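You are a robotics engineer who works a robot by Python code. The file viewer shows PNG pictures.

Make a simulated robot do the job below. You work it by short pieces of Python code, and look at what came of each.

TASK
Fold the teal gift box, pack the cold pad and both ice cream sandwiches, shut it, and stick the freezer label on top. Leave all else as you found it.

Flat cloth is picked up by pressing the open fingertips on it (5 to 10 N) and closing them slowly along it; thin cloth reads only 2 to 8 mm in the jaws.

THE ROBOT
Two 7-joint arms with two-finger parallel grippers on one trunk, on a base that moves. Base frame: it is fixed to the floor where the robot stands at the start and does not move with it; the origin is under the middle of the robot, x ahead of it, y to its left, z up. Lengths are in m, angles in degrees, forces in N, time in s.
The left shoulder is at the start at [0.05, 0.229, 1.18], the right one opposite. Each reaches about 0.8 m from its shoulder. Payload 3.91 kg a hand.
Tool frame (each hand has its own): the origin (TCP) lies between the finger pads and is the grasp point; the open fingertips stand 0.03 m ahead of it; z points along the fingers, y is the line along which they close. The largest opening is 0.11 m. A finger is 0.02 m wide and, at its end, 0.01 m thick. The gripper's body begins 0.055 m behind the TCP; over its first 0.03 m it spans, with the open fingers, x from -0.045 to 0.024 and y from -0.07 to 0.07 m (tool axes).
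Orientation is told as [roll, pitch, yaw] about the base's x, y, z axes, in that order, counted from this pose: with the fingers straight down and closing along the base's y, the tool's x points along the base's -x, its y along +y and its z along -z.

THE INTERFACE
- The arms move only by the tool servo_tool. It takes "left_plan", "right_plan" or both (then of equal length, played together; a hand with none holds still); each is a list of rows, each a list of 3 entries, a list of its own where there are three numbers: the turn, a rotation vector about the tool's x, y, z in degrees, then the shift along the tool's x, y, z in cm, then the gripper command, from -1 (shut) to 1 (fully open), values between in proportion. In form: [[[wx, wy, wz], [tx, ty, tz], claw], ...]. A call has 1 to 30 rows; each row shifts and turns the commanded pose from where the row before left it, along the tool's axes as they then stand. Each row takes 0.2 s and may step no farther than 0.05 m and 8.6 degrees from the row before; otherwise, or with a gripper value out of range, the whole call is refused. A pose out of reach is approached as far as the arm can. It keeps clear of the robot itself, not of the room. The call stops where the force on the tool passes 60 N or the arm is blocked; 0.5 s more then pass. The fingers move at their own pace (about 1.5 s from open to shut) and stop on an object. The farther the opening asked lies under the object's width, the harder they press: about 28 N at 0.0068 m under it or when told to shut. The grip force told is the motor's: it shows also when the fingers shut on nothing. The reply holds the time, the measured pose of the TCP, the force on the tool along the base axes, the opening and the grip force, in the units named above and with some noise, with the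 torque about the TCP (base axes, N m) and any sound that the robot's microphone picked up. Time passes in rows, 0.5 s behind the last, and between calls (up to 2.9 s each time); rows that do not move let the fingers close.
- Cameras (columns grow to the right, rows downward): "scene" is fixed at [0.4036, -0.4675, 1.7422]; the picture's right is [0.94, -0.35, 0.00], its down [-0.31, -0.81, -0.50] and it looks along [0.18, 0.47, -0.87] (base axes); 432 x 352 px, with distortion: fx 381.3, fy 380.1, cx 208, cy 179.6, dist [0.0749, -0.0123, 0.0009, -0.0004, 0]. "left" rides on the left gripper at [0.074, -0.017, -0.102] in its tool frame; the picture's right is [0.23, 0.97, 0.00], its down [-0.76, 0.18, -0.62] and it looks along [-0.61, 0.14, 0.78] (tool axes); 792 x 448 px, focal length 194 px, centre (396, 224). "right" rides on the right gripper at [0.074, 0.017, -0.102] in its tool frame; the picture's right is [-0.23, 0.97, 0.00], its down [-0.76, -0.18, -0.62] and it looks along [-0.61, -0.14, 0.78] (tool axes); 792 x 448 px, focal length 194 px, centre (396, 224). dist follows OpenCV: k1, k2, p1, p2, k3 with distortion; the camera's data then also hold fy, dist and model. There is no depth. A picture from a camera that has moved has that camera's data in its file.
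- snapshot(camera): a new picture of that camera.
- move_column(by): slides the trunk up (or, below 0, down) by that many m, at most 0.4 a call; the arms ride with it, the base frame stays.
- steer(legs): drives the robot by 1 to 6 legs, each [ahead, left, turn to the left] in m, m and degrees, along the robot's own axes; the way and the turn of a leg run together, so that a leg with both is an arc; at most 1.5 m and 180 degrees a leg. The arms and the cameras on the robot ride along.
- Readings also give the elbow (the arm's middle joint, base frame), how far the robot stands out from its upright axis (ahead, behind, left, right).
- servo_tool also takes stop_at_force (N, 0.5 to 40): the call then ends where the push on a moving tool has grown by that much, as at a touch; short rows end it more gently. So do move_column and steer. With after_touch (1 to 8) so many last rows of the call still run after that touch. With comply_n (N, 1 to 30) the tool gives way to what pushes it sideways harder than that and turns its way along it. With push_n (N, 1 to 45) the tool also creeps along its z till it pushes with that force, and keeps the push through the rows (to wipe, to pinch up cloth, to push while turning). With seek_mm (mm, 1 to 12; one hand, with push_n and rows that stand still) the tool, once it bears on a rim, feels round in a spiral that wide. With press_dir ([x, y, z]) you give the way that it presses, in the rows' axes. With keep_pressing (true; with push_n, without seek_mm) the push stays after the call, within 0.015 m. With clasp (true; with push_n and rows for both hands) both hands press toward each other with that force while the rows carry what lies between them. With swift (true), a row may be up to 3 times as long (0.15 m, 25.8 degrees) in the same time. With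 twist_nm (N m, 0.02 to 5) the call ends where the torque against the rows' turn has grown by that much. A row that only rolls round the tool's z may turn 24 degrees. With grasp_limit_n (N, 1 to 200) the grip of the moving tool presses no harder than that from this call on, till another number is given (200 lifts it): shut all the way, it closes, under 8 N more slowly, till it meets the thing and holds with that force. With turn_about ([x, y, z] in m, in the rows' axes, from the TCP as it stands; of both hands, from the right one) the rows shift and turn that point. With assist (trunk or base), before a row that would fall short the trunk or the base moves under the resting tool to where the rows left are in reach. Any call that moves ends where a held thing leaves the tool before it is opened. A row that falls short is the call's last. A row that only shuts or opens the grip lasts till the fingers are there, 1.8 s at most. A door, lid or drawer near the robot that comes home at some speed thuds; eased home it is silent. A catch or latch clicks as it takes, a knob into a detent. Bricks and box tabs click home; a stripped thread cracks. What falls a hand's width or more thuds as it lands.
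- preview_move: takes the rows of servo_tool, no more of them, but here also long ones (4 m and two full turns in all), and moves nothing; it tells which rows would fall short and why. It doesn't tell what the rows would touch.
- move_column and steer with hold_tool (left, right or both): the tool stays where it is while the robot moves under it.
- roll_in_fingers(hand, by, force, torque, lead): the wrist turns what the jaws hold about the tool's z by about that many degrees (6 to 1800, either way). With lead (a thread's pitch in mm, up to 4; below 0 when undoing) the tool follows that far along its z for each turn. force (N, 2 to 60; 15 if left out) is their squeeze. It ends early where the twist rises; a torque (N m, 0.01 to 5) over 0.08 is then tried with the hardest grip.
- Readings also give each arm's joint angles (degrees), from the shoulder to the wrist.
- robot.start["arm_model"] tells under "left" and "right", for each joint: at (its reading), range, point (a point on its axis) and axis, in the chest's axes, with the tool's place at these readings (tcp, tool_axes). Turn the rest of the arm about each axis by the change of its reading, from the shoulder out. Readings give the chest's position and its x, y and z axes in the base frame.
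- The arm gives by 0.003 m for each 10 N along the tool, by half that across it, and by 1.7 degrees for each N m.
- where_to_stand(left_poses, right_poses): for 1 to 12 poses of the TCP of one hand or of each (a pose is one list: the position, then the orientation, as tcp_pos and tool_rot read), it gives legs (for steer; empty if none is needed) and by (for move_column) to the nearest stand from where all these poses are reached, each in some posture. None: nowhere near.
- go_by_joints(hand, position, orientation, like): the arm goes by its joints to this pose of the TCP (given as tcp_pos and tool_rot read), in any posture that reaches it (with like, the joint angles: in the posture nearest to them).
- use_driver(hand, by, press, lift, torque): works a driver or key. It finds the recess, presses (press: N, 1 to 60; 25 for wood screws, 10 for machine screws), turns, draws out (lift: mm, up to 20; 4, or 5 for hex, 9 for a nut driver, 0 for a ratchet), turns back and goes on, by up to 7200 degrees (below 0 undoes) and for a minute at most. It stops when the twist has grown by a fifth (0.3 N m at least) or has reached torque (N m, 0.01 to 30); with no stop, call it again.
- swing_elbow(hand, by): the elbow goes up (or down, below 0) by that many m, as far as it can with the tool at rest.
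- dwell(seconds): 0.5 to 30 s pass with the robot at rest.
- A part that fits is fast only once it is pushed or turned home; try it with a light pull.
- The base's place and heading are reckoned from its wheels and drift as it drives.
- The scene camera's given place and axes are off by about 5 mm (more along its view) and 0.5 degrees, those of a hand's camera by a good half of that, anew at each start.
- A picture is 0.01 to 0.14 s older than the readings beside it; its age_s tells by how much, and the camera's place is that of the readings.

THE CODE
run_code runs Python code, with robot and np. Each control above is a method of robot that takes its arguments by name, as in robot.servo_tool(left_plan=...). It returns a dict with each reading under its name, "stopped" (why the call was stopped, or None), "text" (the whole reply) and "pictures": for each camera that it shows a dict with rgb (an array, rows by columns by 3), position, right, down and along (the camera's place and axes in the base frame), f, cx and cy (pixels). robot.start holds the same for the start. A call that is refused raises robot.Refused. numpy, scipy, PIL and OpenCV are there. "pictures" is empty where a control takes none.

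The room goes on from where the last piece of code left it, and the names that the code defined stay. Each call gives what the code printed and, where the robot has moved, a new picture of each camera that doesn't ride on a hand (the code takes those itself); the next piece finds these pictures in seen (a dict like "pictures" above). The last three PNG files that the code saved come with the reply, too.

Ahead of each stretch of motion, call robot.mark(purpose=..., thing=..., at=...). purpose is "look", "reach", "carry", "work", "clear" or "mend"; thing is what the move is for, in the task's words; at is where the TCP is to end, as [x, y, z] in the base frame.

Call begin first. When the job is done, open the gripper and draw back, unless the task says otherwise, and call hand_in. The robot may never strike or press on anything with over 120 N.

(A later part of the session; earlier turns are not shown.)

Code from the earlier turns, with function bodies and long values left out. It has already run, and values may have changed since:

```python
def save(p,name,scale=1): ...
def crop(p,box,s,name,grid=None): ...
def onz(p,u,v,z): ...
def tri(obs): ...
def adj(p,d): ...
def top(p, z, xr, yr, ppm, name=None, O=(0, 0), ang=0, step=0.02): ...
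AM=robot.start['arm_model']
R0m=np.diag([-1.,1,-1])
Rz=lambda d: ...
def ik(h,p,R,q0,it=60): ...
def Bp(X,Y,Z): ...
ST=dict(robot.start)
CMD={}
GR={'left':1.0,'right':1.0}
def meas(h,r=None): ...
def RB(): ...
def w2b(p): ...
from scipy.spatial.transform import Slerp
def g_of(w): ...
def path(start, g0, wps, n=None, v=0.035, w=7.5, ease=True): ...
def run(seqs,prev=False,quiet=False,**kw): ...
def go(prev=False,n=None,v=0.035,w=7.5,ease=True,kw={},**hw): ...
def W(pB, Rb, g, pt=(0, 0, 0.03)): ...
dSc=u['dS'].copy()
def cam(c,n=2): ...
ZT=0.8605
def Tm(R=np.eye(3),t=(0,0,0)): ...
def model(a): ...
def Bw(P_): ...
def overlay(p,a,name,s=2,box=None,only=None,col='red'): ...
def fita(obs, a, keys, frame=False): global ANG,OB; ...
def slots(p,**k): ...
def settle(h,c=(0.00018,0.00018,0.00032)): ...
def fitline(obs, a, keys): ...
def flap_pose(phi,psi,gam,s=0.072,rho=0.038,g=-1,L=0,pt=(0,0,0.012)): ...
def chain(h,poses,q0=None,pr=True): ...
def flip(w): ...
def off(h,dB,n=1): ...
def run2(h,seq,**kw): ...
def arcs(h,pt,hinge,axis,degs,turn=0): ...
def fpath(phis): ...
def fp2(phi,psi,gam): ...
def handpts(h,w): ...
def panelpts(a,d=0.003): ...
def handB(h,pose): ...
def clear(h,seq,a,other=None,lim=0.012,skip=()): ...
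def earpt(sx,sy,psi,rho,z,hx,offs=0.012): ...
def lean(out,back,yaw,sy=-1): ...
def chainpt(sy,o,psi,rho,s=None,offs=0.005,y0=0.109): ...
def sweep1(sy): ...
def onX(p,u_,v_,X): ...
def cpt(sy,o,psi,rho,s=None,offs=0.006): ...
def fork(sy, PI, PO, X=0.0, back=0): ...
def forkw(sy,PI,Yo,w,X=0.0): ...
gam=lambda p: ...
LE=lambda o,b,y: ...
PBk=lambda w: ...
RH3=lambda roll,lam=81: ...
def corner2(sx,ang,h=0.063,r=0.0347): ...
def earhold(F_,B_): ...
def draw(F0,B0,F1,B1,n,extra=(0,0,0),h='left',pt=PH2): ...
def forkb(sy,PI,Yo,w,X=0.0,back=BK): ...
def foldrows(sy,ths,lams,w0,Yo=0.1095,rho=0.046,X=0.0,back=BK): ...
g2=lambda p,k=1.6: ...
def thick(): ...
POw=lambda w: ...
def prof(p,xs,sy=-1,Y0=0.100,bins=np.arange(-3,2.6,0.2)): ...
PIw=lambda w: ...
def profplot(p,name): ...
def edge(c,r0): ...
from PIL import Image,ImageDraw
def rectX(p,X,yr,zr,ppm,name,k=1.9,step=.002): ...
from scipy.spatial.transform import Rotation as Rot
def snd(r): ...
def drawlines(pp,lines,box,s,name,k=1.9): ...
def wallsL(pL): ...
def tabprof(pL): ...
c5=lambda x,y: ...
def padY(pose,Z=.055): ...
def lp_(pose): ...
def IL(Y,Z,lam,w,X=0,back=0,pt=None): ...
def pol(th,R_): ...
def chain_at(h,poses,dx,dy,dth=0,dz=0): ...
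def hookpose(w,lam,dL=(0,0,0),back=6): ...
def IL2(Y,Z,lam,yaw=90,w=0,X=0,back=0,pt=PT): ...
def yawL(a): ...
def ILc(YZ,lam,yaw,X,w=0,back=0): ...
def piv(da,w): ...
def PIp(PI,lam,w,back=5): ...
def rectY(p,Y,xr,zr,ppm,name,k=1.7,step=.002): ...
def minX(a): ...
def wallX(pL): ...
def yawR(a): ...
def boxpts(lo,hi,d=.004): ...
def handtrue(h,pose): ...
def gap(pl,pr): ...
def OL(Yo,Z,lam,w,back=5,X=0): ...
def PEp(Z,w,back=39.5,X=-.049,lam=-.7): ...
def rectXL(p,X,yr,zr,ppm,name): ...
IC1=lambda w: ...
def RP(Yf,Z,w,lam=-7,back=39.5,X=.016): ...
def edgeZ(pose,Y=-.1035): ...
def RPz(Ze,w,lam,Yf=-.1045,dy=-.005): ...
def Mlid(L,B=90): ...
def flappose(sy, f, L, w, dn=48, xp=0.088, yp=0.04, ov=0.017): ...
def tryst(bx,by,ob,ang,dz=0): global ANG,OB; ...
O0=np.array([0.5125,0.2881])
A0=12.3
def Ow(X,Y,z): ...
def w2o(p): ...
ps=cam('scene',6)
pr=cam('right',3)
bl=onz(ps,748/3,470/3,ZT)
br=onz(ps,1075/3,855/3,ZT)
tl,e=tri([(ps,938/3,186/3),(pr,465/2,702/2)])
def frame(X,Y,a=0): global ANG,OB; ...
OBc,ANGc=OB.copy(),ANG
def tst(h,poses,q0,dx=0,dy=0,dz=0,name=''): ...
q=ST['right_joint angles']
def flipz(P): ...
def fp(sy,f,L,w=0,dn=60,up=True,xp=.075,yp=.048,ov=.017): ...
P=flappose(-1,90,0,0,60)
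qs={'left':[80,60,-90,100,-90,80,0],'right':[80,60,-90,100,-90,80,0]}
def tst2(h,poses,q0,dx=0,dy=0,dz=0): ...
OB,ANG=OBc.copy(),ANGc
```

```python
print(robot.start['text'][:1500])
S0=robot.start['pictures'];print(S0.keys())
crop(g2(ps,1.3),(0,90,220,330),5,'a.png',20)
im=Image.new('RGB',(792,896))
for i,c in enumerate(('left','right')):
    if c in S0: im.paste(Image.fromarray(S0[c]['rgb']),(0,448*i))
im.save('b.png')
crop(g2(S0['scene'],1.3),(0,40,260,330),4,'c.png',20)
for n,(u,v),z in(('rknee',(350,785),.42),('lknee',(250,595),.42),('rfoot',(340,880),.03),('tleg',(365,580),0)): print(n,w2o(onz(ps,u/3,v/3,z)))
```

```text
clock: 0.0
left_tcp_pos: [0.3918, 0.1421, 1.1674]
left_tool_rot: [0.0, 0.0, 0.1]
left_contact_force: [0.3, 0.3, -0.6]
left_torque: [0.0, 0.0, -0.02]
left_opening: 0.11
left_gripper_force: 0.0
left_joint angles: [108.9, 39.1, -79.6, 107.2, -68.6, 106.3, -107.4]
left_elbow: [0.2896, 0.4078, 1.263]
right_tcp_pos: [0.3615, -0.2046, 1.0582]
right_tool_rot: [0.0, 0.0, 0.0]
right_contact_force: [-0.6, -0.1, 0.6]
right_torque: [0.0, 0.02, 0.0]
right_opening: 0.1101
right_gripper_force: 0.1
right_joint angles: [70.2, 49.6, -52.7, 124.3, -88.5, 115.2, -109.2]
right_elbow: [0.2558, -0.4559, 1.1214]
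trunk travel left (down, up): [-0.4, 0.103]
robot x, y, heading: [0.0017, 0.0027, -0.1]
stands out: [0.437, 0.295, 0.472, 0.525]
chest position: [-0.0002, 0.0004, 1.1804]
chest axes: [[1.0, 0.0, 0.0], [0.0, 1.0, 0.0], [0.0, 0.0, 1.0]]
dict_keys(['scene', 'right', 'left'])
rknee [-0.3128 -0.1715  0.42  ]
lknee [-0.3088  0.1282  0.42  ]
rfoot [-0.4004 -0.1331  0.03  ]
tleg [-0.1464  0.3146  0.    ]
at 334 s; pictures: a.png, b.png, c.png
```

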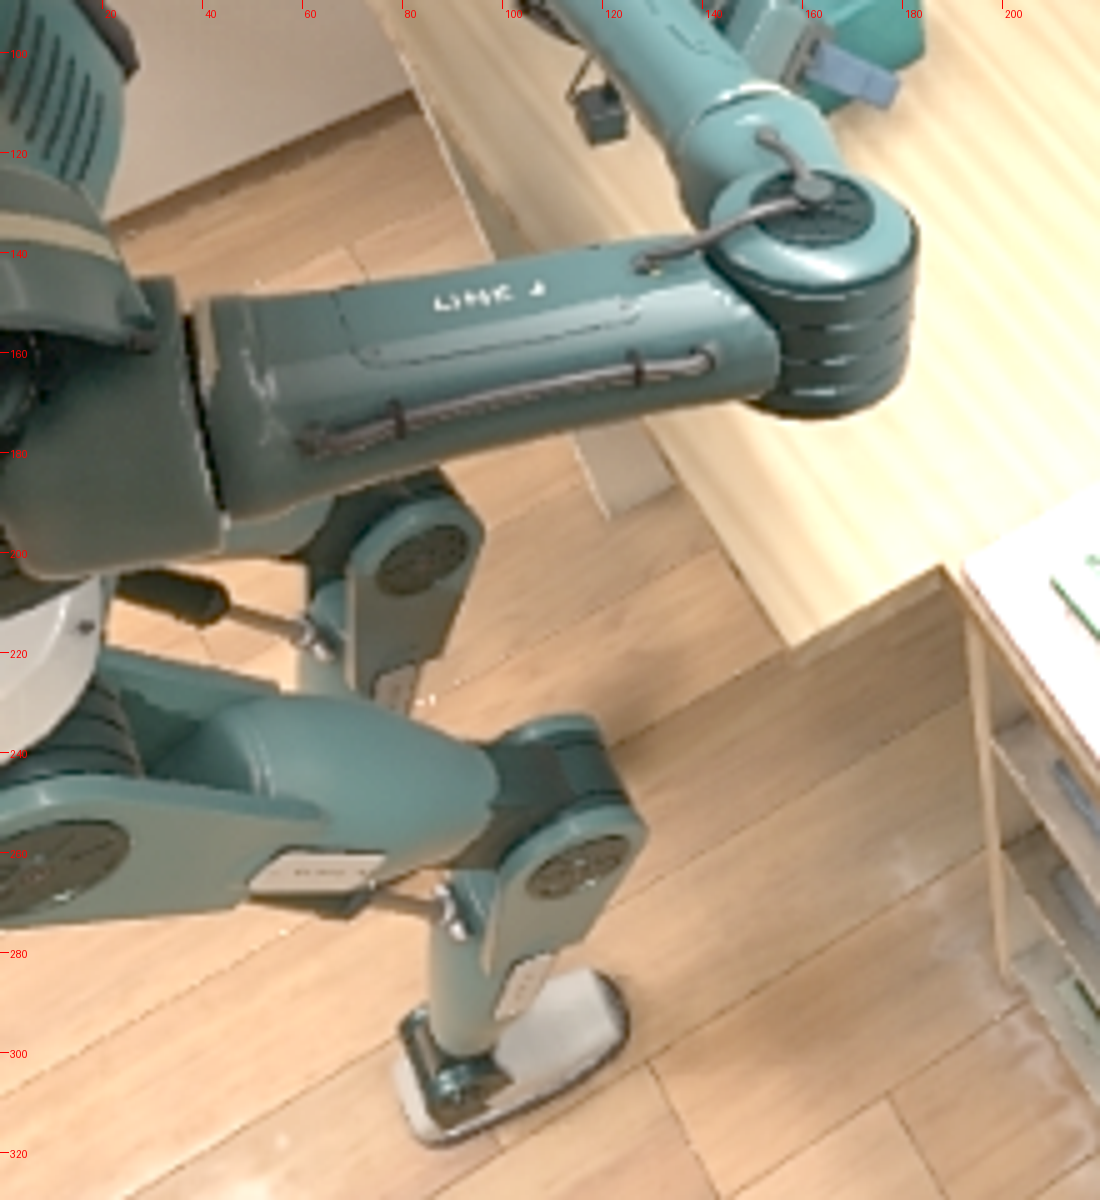

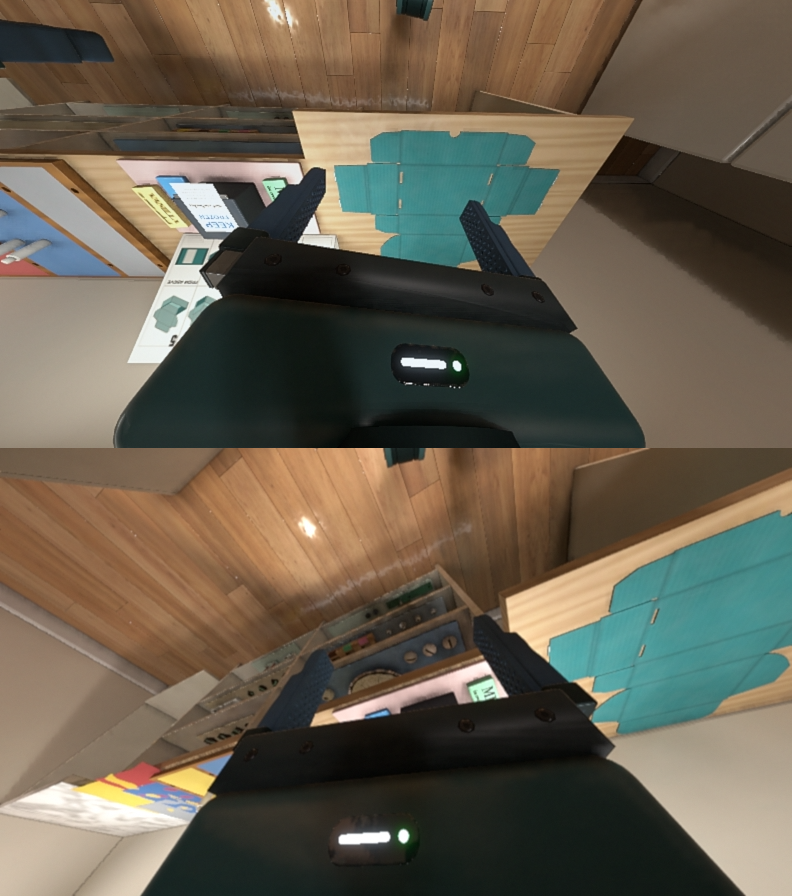

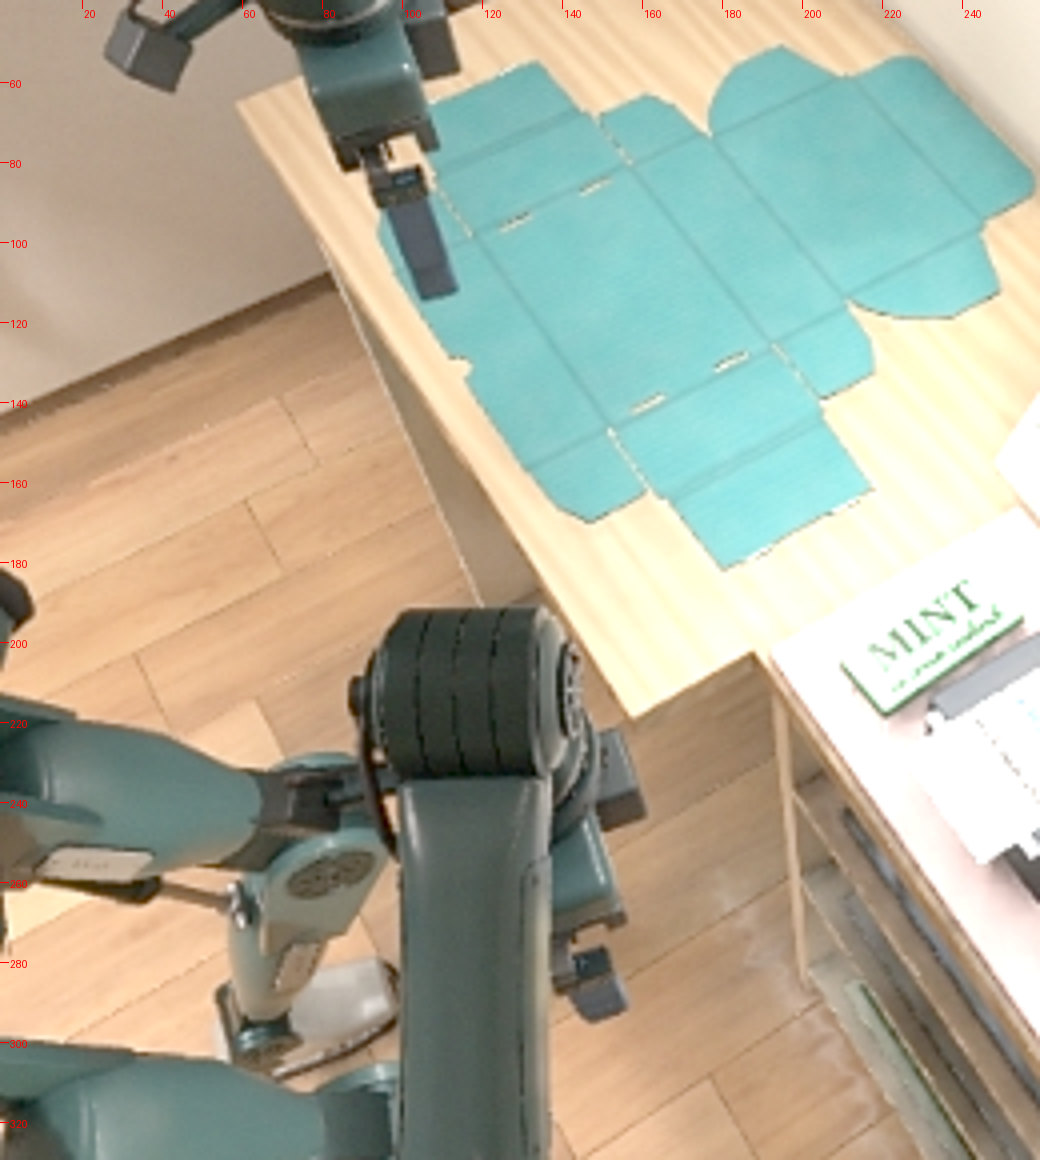

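```python
P1=W((0.003,-0.1115,0.044),lean(0,38,0)@np.eye(3),g_of(.036),pt=(0,0,0));P1=(P1[0],Slerp([0,1],Rot.from_matrix([CMD['right'][1],P1[1]]))(0.45).as_matrix(),P1[2])
P2=W((0.000,-0.1095,0.058),lean(0,39,0),g_of(.04),pt=(0,0,0))
robot.mark(purpose='clear',thing='right side wall of the teal gift box',at=[float(x) for x in P2[0]])
r=go(right=[P1,P2],v=0.012,w=4)
prE=cam('right',6);plE0=cam('left',6)
crop(g2(prE,1.9),(290,160,450,290),8,'a.png',10);save(g2(prE,1.5),'b.png',2)
```

```text
right aim-meas mm [-1.8  0.  -1.6]
right B [ 0.0018 -0.1095  0.0596] rpyB [ -0.5 -38.9   0.2] F_B [-0.8  0.4  0.8] open 0.0398 gf 0.1 q [  76   21  -95  107 -145   80  -94]
t 335.7 stopped None chest [0.0699, 0.1874, 1.1774] ["right joints allow a turn about the tool's z of: [290.0, -120.0]"]
at 336 s; pictures: scene, a.png, b.png
```

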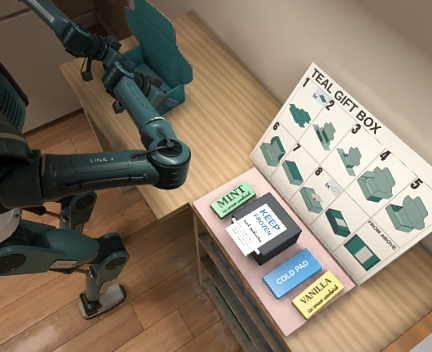

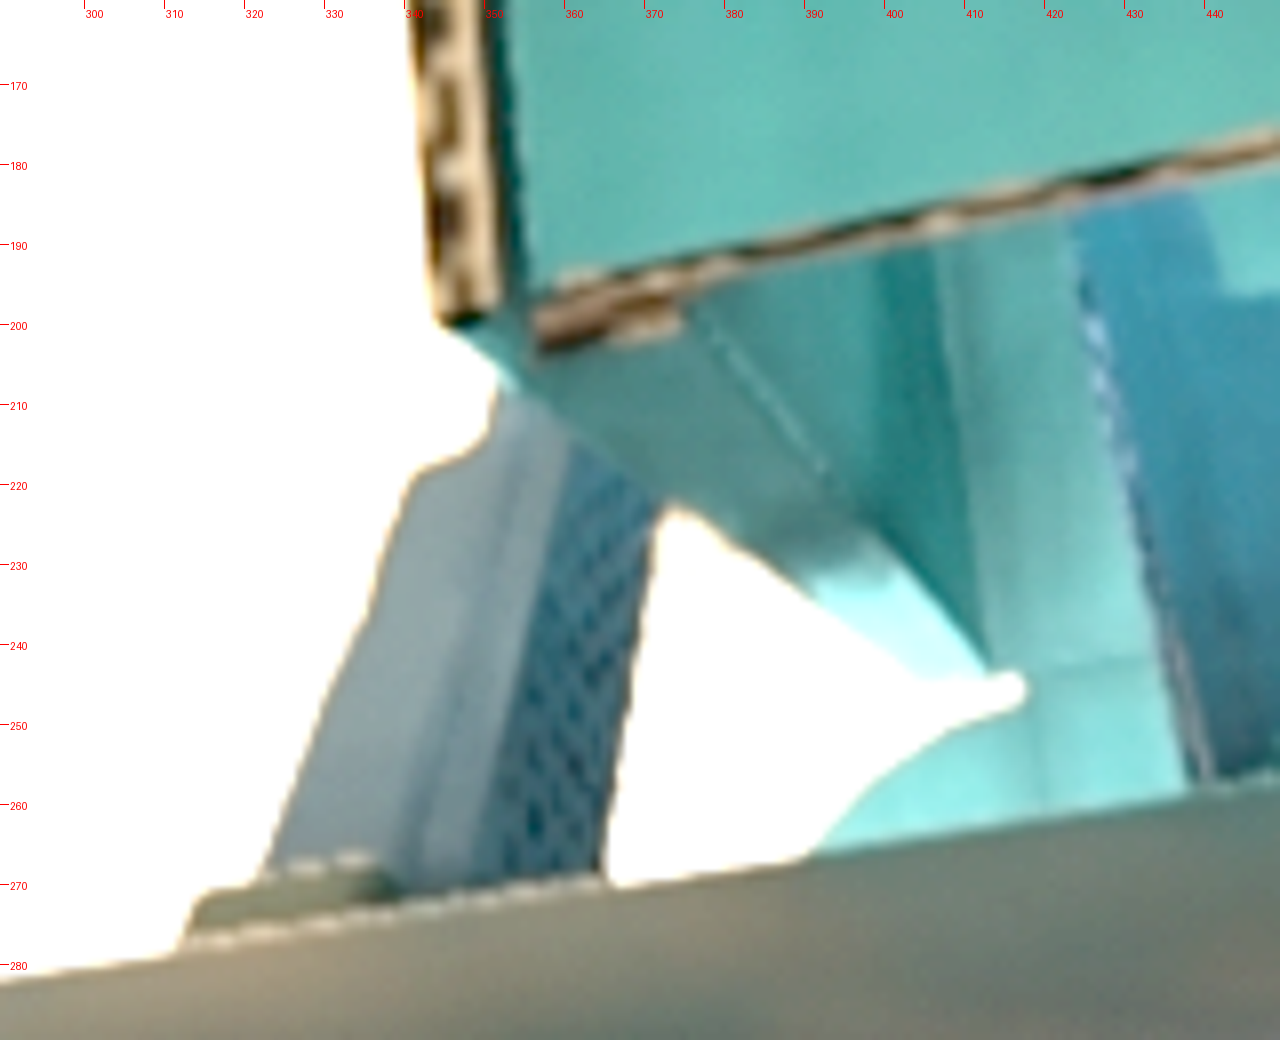

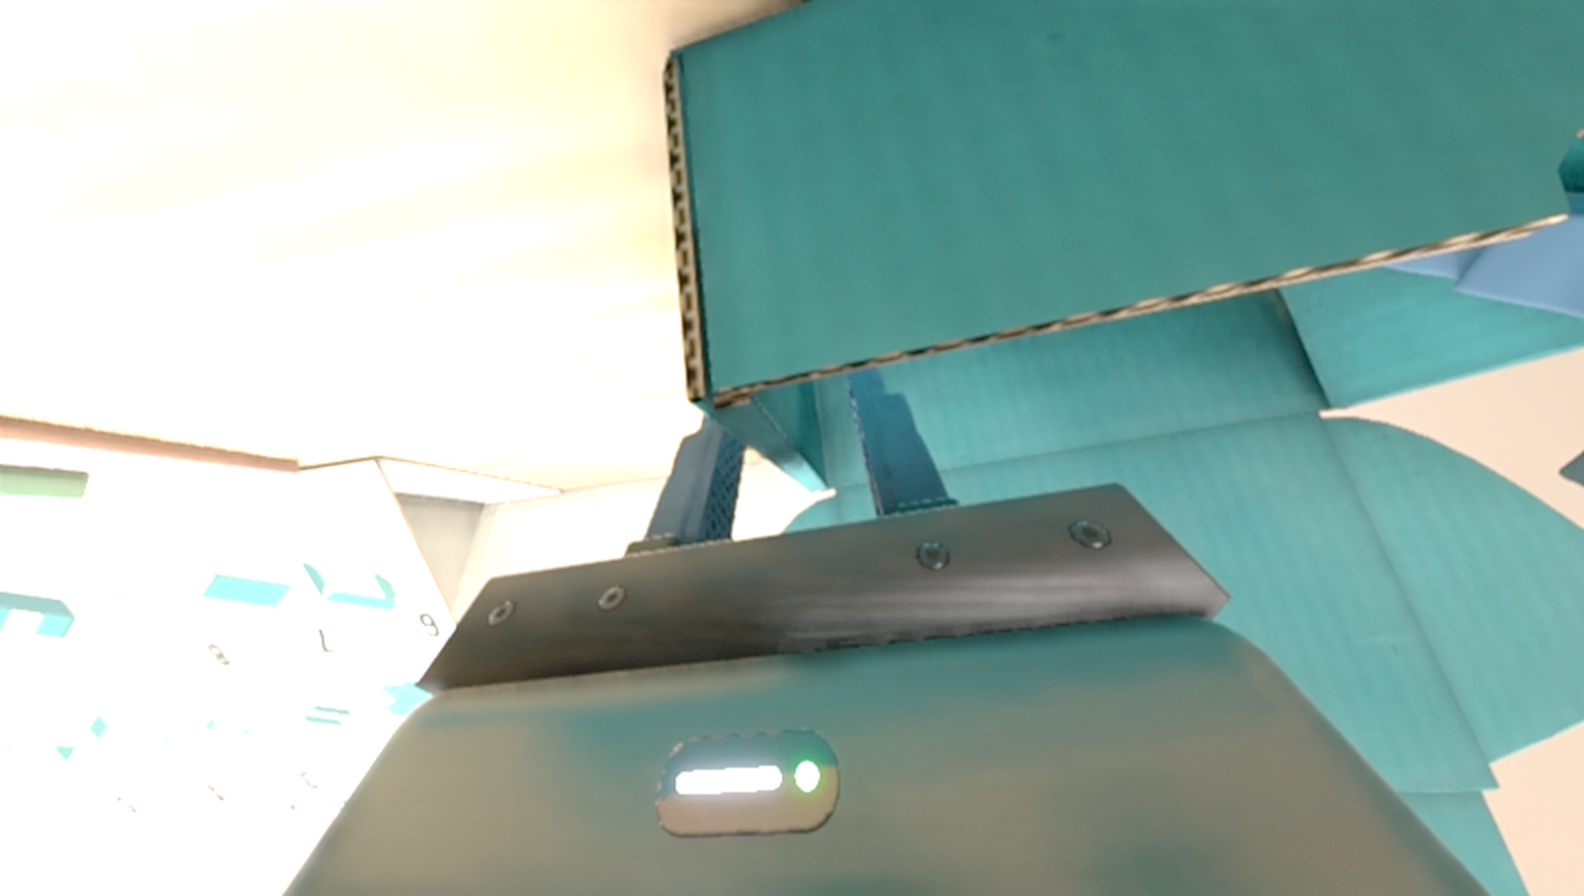

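```python
RO=Rz(A0)
def WO(X,Y,z,Rb,g,pt=(0,0,.03)):
    R=RO@Rb@R0m;return (Ow(X,Y,z)-R@np.array(pt,float),R,g)
# right hand
wr=[W((-0.012,-0.112,0.112),lean(0,33,0),g_of(.045),pt=(0,0,0)),
    WO(-0.01,-0.16,1.00,lean(0,24,-35),g_of(.055)),
    WO(0.0,-0.42,1.005,lean(0,16,-120),g_of(.064)),
    WO(0.018,-0.599,0.965,lean(0,14,-180),g_of(.066))]
sr=path(CMD['right'],GR['right'],wr,n=30,v=.04)
# left hand: box from its frame to the new one
pl0,Rl0=meas('left');Oc=Bp(0,-0.003,0);Tn=Ow(0.075,-0.005,ZT);dR=Rz(A0-19.2)
pl1=Tn+dR@(pl0-Oc);Rl1=dR@Rl0;gl=g_of(.005);up=np.array([0,0,1.])
s1=path(CMD['left'],GR['left'],[(pl0+up*.001,Rl0,gl)],n=7)
s2=path(s1[-1][:2],gl,[(pl0+up*.011+(pl1-pl0)*.04,Rl0,gl),(pl1+up*.011-(pl1-pl0)*.04,Rl1,gl),(pl1+up*.0005,Rl1,gl)],n=19,v=.012)
sl=s1+s2+[s2[-1]]*4
for i in range(0,30,3): print(i,w2o(sl[i][0]).round(3),w2o(sr[i][0]).round(3),w2b(sr[i][0]+sr[i][1]@[0,0,.03]).round(3),gap(sl[i],sr[i]))
run({'left':sl,'right':sr},prev=True);
```

```text
0 [0.01  0.197 0.891] [ 0.029 -0.015  0.934] [ 0.015 -0.109  0.049] 0.1037
3 [0.01  0.195 0.897] [ 0.01  -0.042  0.996] [-0.01  -0.134  0.11 ] 0.1297
6 [0.01  0.194 0.902] [-0.014 -0.124  1.023] [-0.045 -0.213  0.136] 0.2101
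9 [0.014 0.188 0.912] [-0.028 -0.195  1.029] [-0.07  -0.283  0.141] 0.2501
12 [0.026 0.171 0.912] [-0.028 -0.26   1.031] [-0.079 -0.347  0.143] 0.2879
15 [0.042 0.15  0.912] [-0.021 -0.324  1.033] [-0.081 -0.411  0.144] 0.3342
18 [0.058 0.127 0.912] [-0.012 -0.387  1.034] [-0.081 -0.475  0.145] 0.381
21 [0.071 0.109 0.912] [-0.006 -0.451  1.032] [-0.083 -0.538  0.143] 0.442
24 [0.078 0.099 0.905] [ 0.001 -0.514  1.02 ] [-0.085 -0.601  0.131] 0.5064
27 [0.079 0.099 0.902] [ 0.008 -0.576  1.002] [-0.086 -0.664  0.112] 0.5668
every row is in reach
at 336 s; pictures: scene
```

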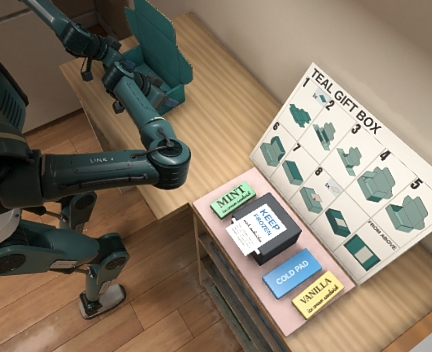

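```python
for i in range(5): 
    p,R,g=sr[i];w=(g+1)*.055;print(i,w2b(p+R@[.01,w/2,.03]).round(3),w2b(p+R@[.01,-w/2,.03]).round(3))
p,R,g=sr[2]
if w2b(p+R@[.01,(g+1)*.0275,.03])[2]>0.08:
    robot.mark(purpose='carry',thing='teal gift box (to the middle of the desk; right hand goes to the cold pad)',at=[float(x) for x in sl[-1][0]])
    r=run({'left':sl,'right':sr})
    frame(0.075,-0.005)
    pr=cam('right',4);ps=cam('scene',4);save(pr,'r.png',2);save(ps,'s.png',3)
```

```text
0 [ 0.007 -0.088  0.043] [ 0.007 -0.13   0.043]
1 [-0.001 -0.089  0.072] [-0.001 -0.132  0.072]
2 [-0.007 -0.094  0.092] [-0.01 -0.14  0.09]
3 [-0.014 -0.109  0.107] [-0.022 -0.156  0.103]
4 [-0.022 -0.131  0.119] [-0.036 -0.178  0.113]
left aim-meas mm [ 0.5 -0.5 -1.1]
right aim-meas mm [-0.5 -1.4 -2.7]
left B [ 0.0598 -0.0019  0.0424] rpyB [ -0.5 -38.9  -7.1] F_B [ 0.5 -0.6 -0.2] open 0.0091 gf 16.3 q [  80   32 -101  105 -143   70  -93]
right B [-0.0927 -0.685   0.1363] rpyB [  0.   13.8 173. ] F_B [0.3 0.5 0. ] open 0.0658 gf 0.2 q [ 65  78 -58  71 -95  82  -9]
t 342.8 stopped None chest [0.0707, 0.1879, 1.1773] ["left joints allow a turn about the tool's z of: [110.0, -300.0]", "right joints allow a turn about the tool's z of: [180.0, -160.0]"]
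at 343 s; pictures: scene, r.png, s.png
```

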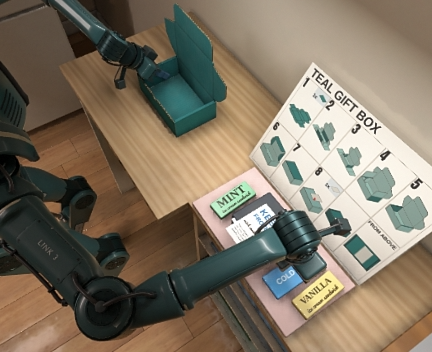

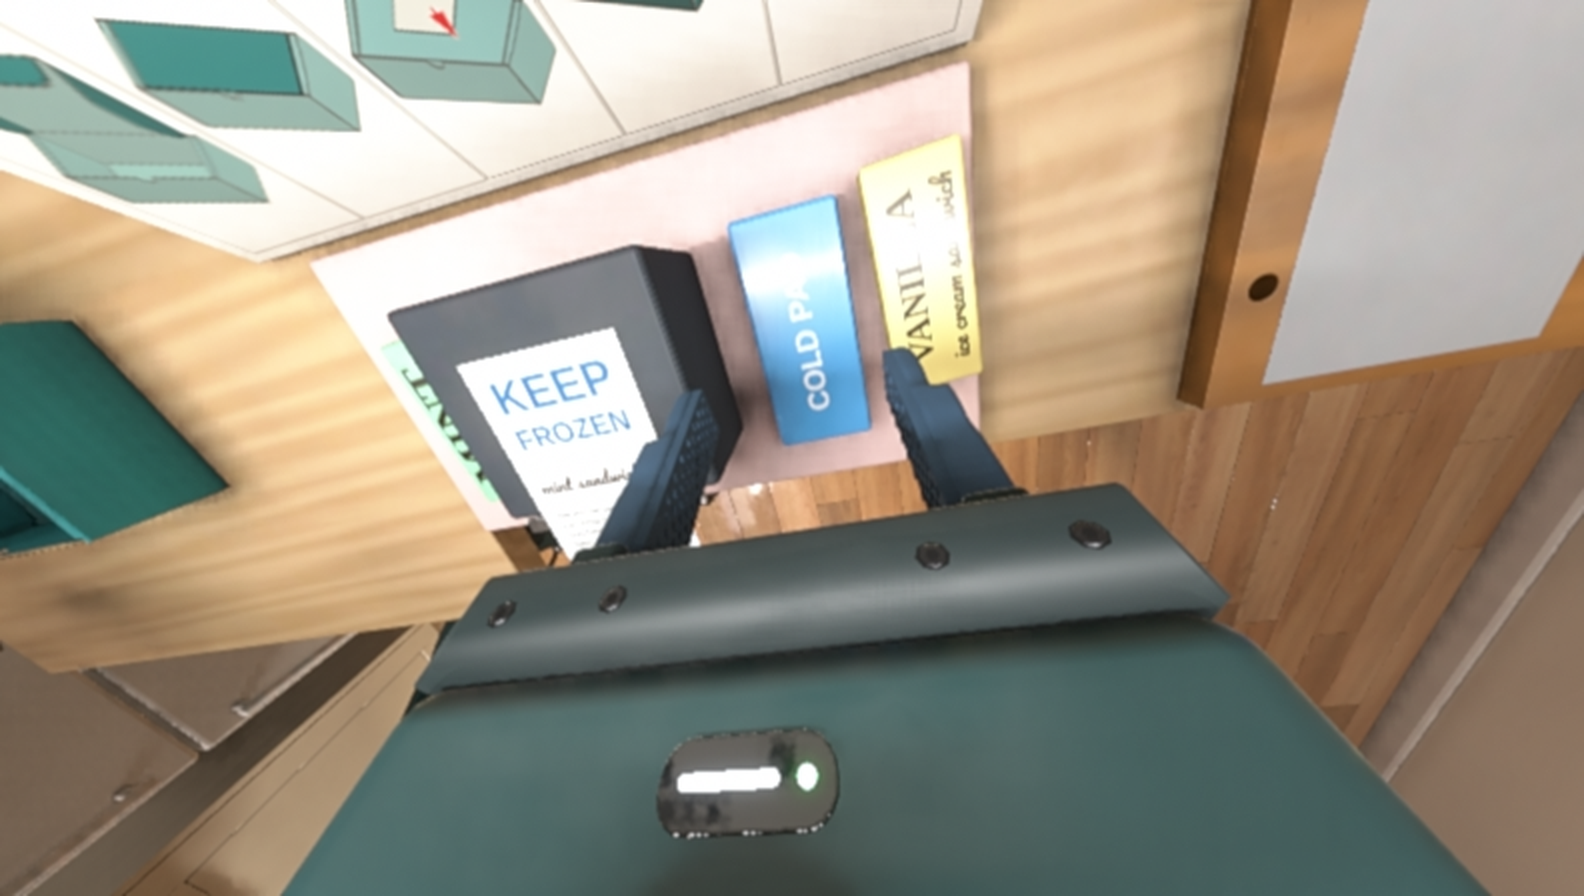

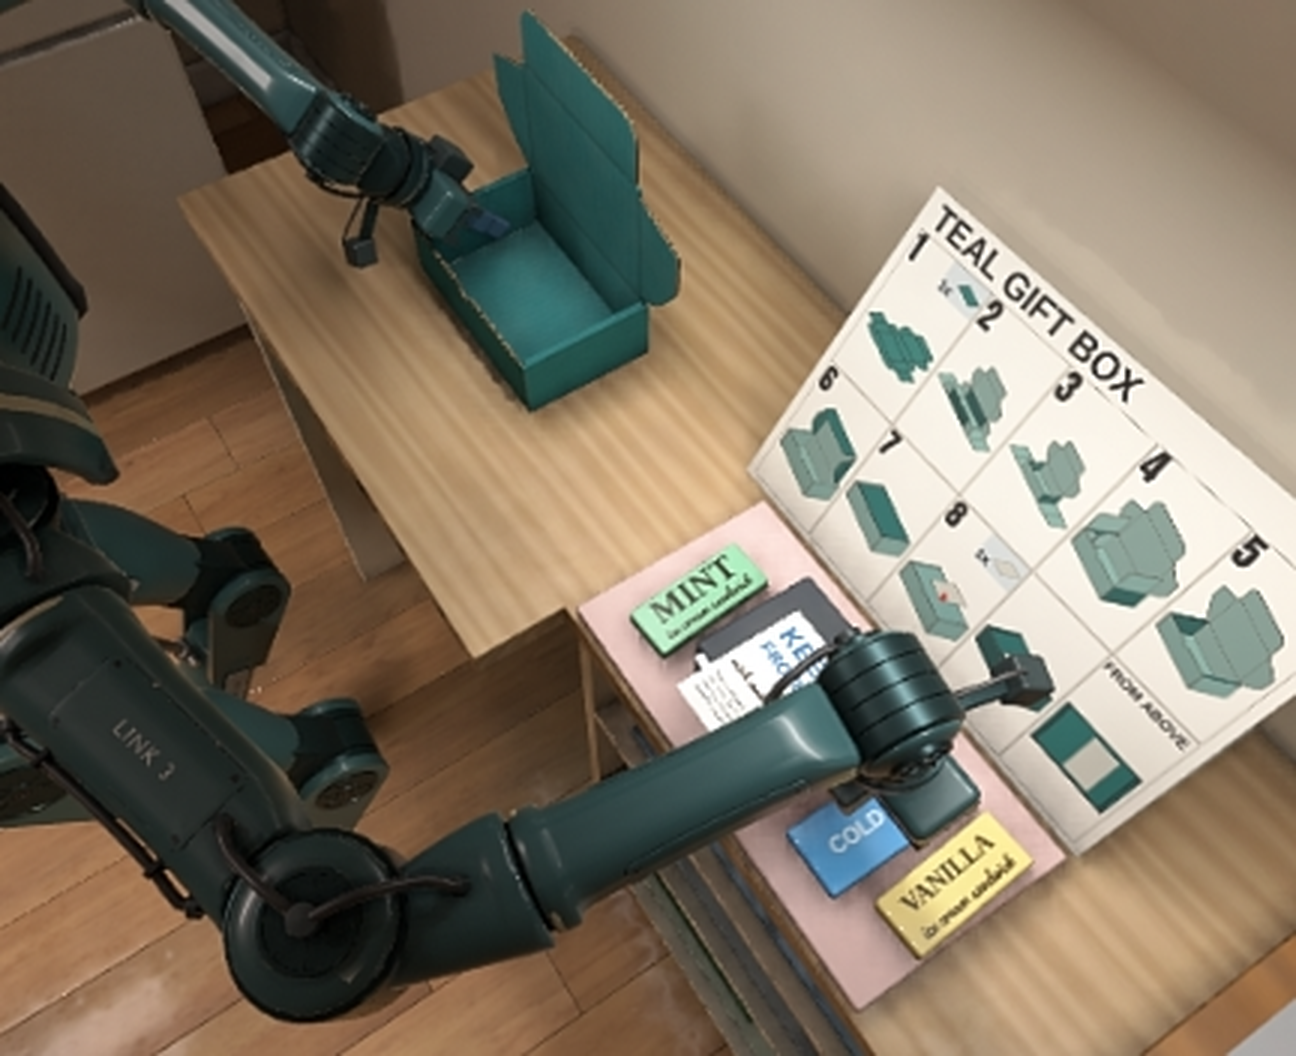

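```python
prG=pr;psG=ps
ps0=S0['scene'];ps0=adj(ps0,dSc)
c={'padFL':((729,226),(921,744)),'padFR':((836,196),(966,802)),'padNR':((869,429),(834,892)),'padNL':((785,445),(787,832)),
   'vanFL':((860,169),(990,812)),'vanFR':((959,135),(1034,860)),'vanNR':((982,372),(920,953)),'matFR':((969,62),(1066,857)),'matFL':((311,263),(765,501)),
   'dispFL':((388,313),(807,577)),'dispFR':((636,245),(906,691)),'labFL':((457,364),(798,611)),'labFR':((613,327),(860,686))}
for k,(a,b) in c.items():
    X,e=tri([(prG,a[0]/2,a[1]/2),(psG,b[0]/3,b[1]/3)]);print(k,w2o(X).round(4),e,' hand only z=.886',w2o(onz(prG,a[0]/2,a[1]/2,.886)).round(4))
top(prG,0.886,(-0.07,0.14),(-0.72,-0.52),5000,'a.png',O=O0,ang=A0,step=0.01);
```

```text
padFL [ 0.0882 -0.5753  0.8911] [0.001, 0.001]  hand only z=.886 [ 0.089  -0.5734  0.886 ]
padFR [ 0.0897 -0.6283  0.8829] [0.0, 0.0]  hand only z=.886 [ 0.0893 -0.628   0.886 ]
padNR [-0.0358 -0.6269  0.883 ] [0.0001, 0.0001]  hand only z=.886 [-0.0346 -0.6266  0.886 ]
padNL [-0.0373 -0.5729  0.8806] [0.0004, 0.0004]  hand only z=.886 [-0.035  -0.5735  0.886 ]
vanFL [ 0.0989 -0.6425  0.8822] [0.0014, 0.0014]  hand only z=.886 [ 0.0974 -0.6409  0.886 ]
vanFR [ 0.1006 -0.687   0.8847] [0.0008, 0.0008]  hand only z=.886 [ 0.0997 -0.6861  0.886 ]
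vanNR [-0.0122 -0.6928  0.8875] [0.0002, 0.0002]  hand only z=.886 [-0.0126 -0.6935  0.886 ]
matFR [ 0.1295 -0.6978  0.8683] [0.0004, 0.0004]  hand only z=.886 [ 0.124  -0.6913  0.886 ]
matFL [ 0.1286 -0.3232  0.8721] [0.0001, 0.0001]  hand only z=.886 [ 0.1245 -0.3404  0.886 ]
dispFL [ 0.0831 -0.4296  0.9422] [0.0008, 0.0008]  hand only z=.886 [ 0.0918 -0.3668  0.886 ]
dispFR [ 0.0832 -0.5474  0.9457] [0.0002, 0.0002]  hand only z=.886 [ 0.0917 -0.5233  0.886 ]
labFL [ 0.0571 -0.4509  0.9461] [0.0007, 0.0007]  hand only z=.886 [ 0.0566 -0.3902  0.886 ]
labFR [ 0.0572 -0.526   0.9458] [0.0001, 0.0001]  hand only z=.886 [ 0.056  -0.4941  0.886 ]
at 343 s; pictures: a.png
```

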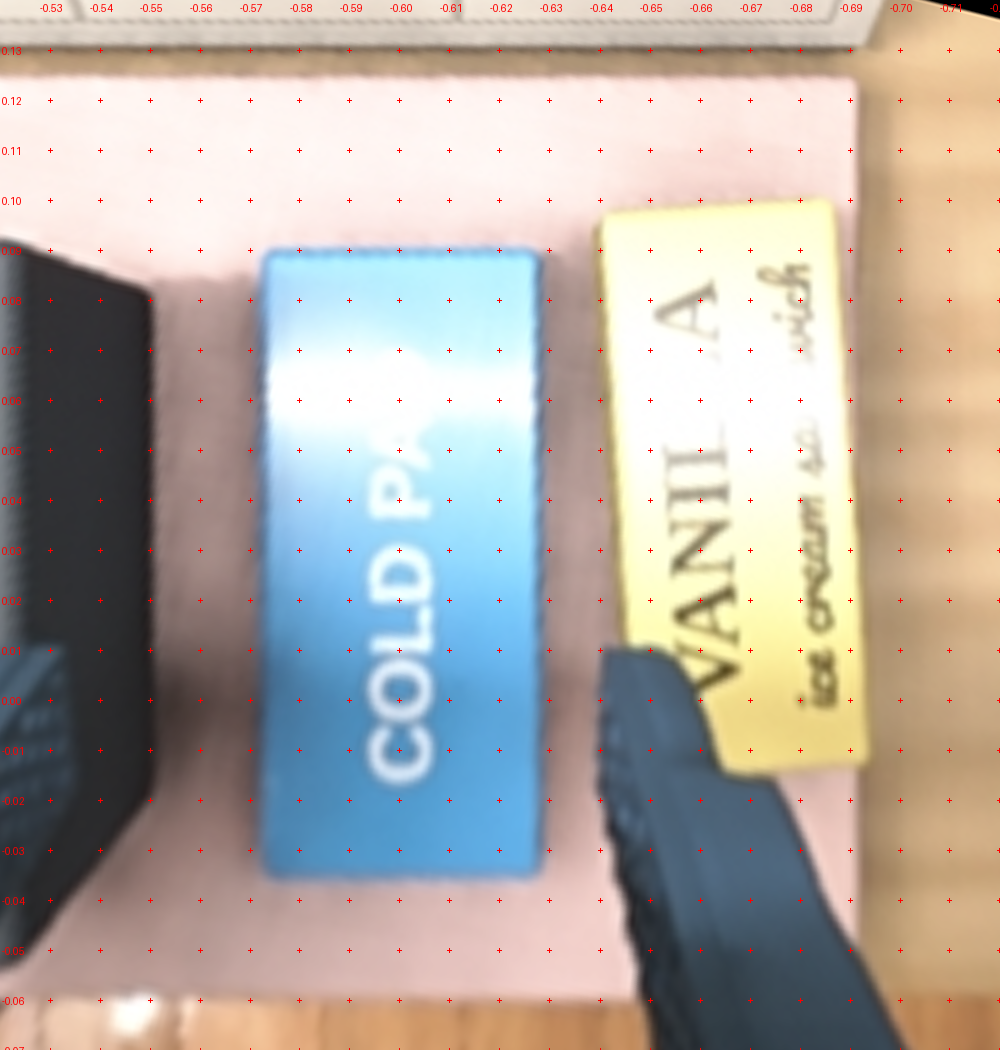

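```python
CMD['right']=meas('right')
Rp=lean(2,11,-180)
pl_,Rl_=meas('left');CMD['left']=(pl_,Rl_)
A1=WO(0.025,-0.600,0.925,Rp,g_of(.063));A2=WO(0.027,-0.600,0.893,Rp,g_of(.063))
robot.mark(purpose='reach',thing='cold pad',at=[float(x) for x in WO(0.027,-0.600,0.874,Rp,0)[0]])
r=go(right=[A1,A2],left=[(pl_,Rl_,g_of(.024)),(pl_+np.array([0,0,.0172]),Rl_,g_of(.04))],v=0.018)
plE=cam('left',6);pr=cam('right',3)
crop(g2(plE,1.9),(792-450,160,792-290,290),8,'a.png',10);save(g2(plE,1.5),'b.png',2);save(pr,'r.png',2)
```

```text
right aim-meas mm [-1.6 -0.6 -1.1]
left aim-meas mm [-0.1  0.2  1. ]
right B [-0.0521 -0.5955  0.063 ] rpyB [ -1.9  11.  179.7] F_B [-0.3 -0.3 -0.4] open 0.0626 gf 0.2 q [ 60  72 -60  62 -94  76 -13]
left B [0.0031 0.1039 0.0586] rpyB [ -0.3 -39.1  -0.2] F_B [0.4 0.5 0. ] open 0.0401 gf 0.0 q [  82   33 -100  106 -141   71  -94]
t 345.0 stopped None chest [0.0708, 0.1879, 1.1773] ["left joints allow a turn about the tool's z of: [110.0, -300.0]", "right joints allow a turn about the tool's z of: [180.0, -160.0]"]
at 345 s; pictures: scene, a.png, b.png, r.png
```

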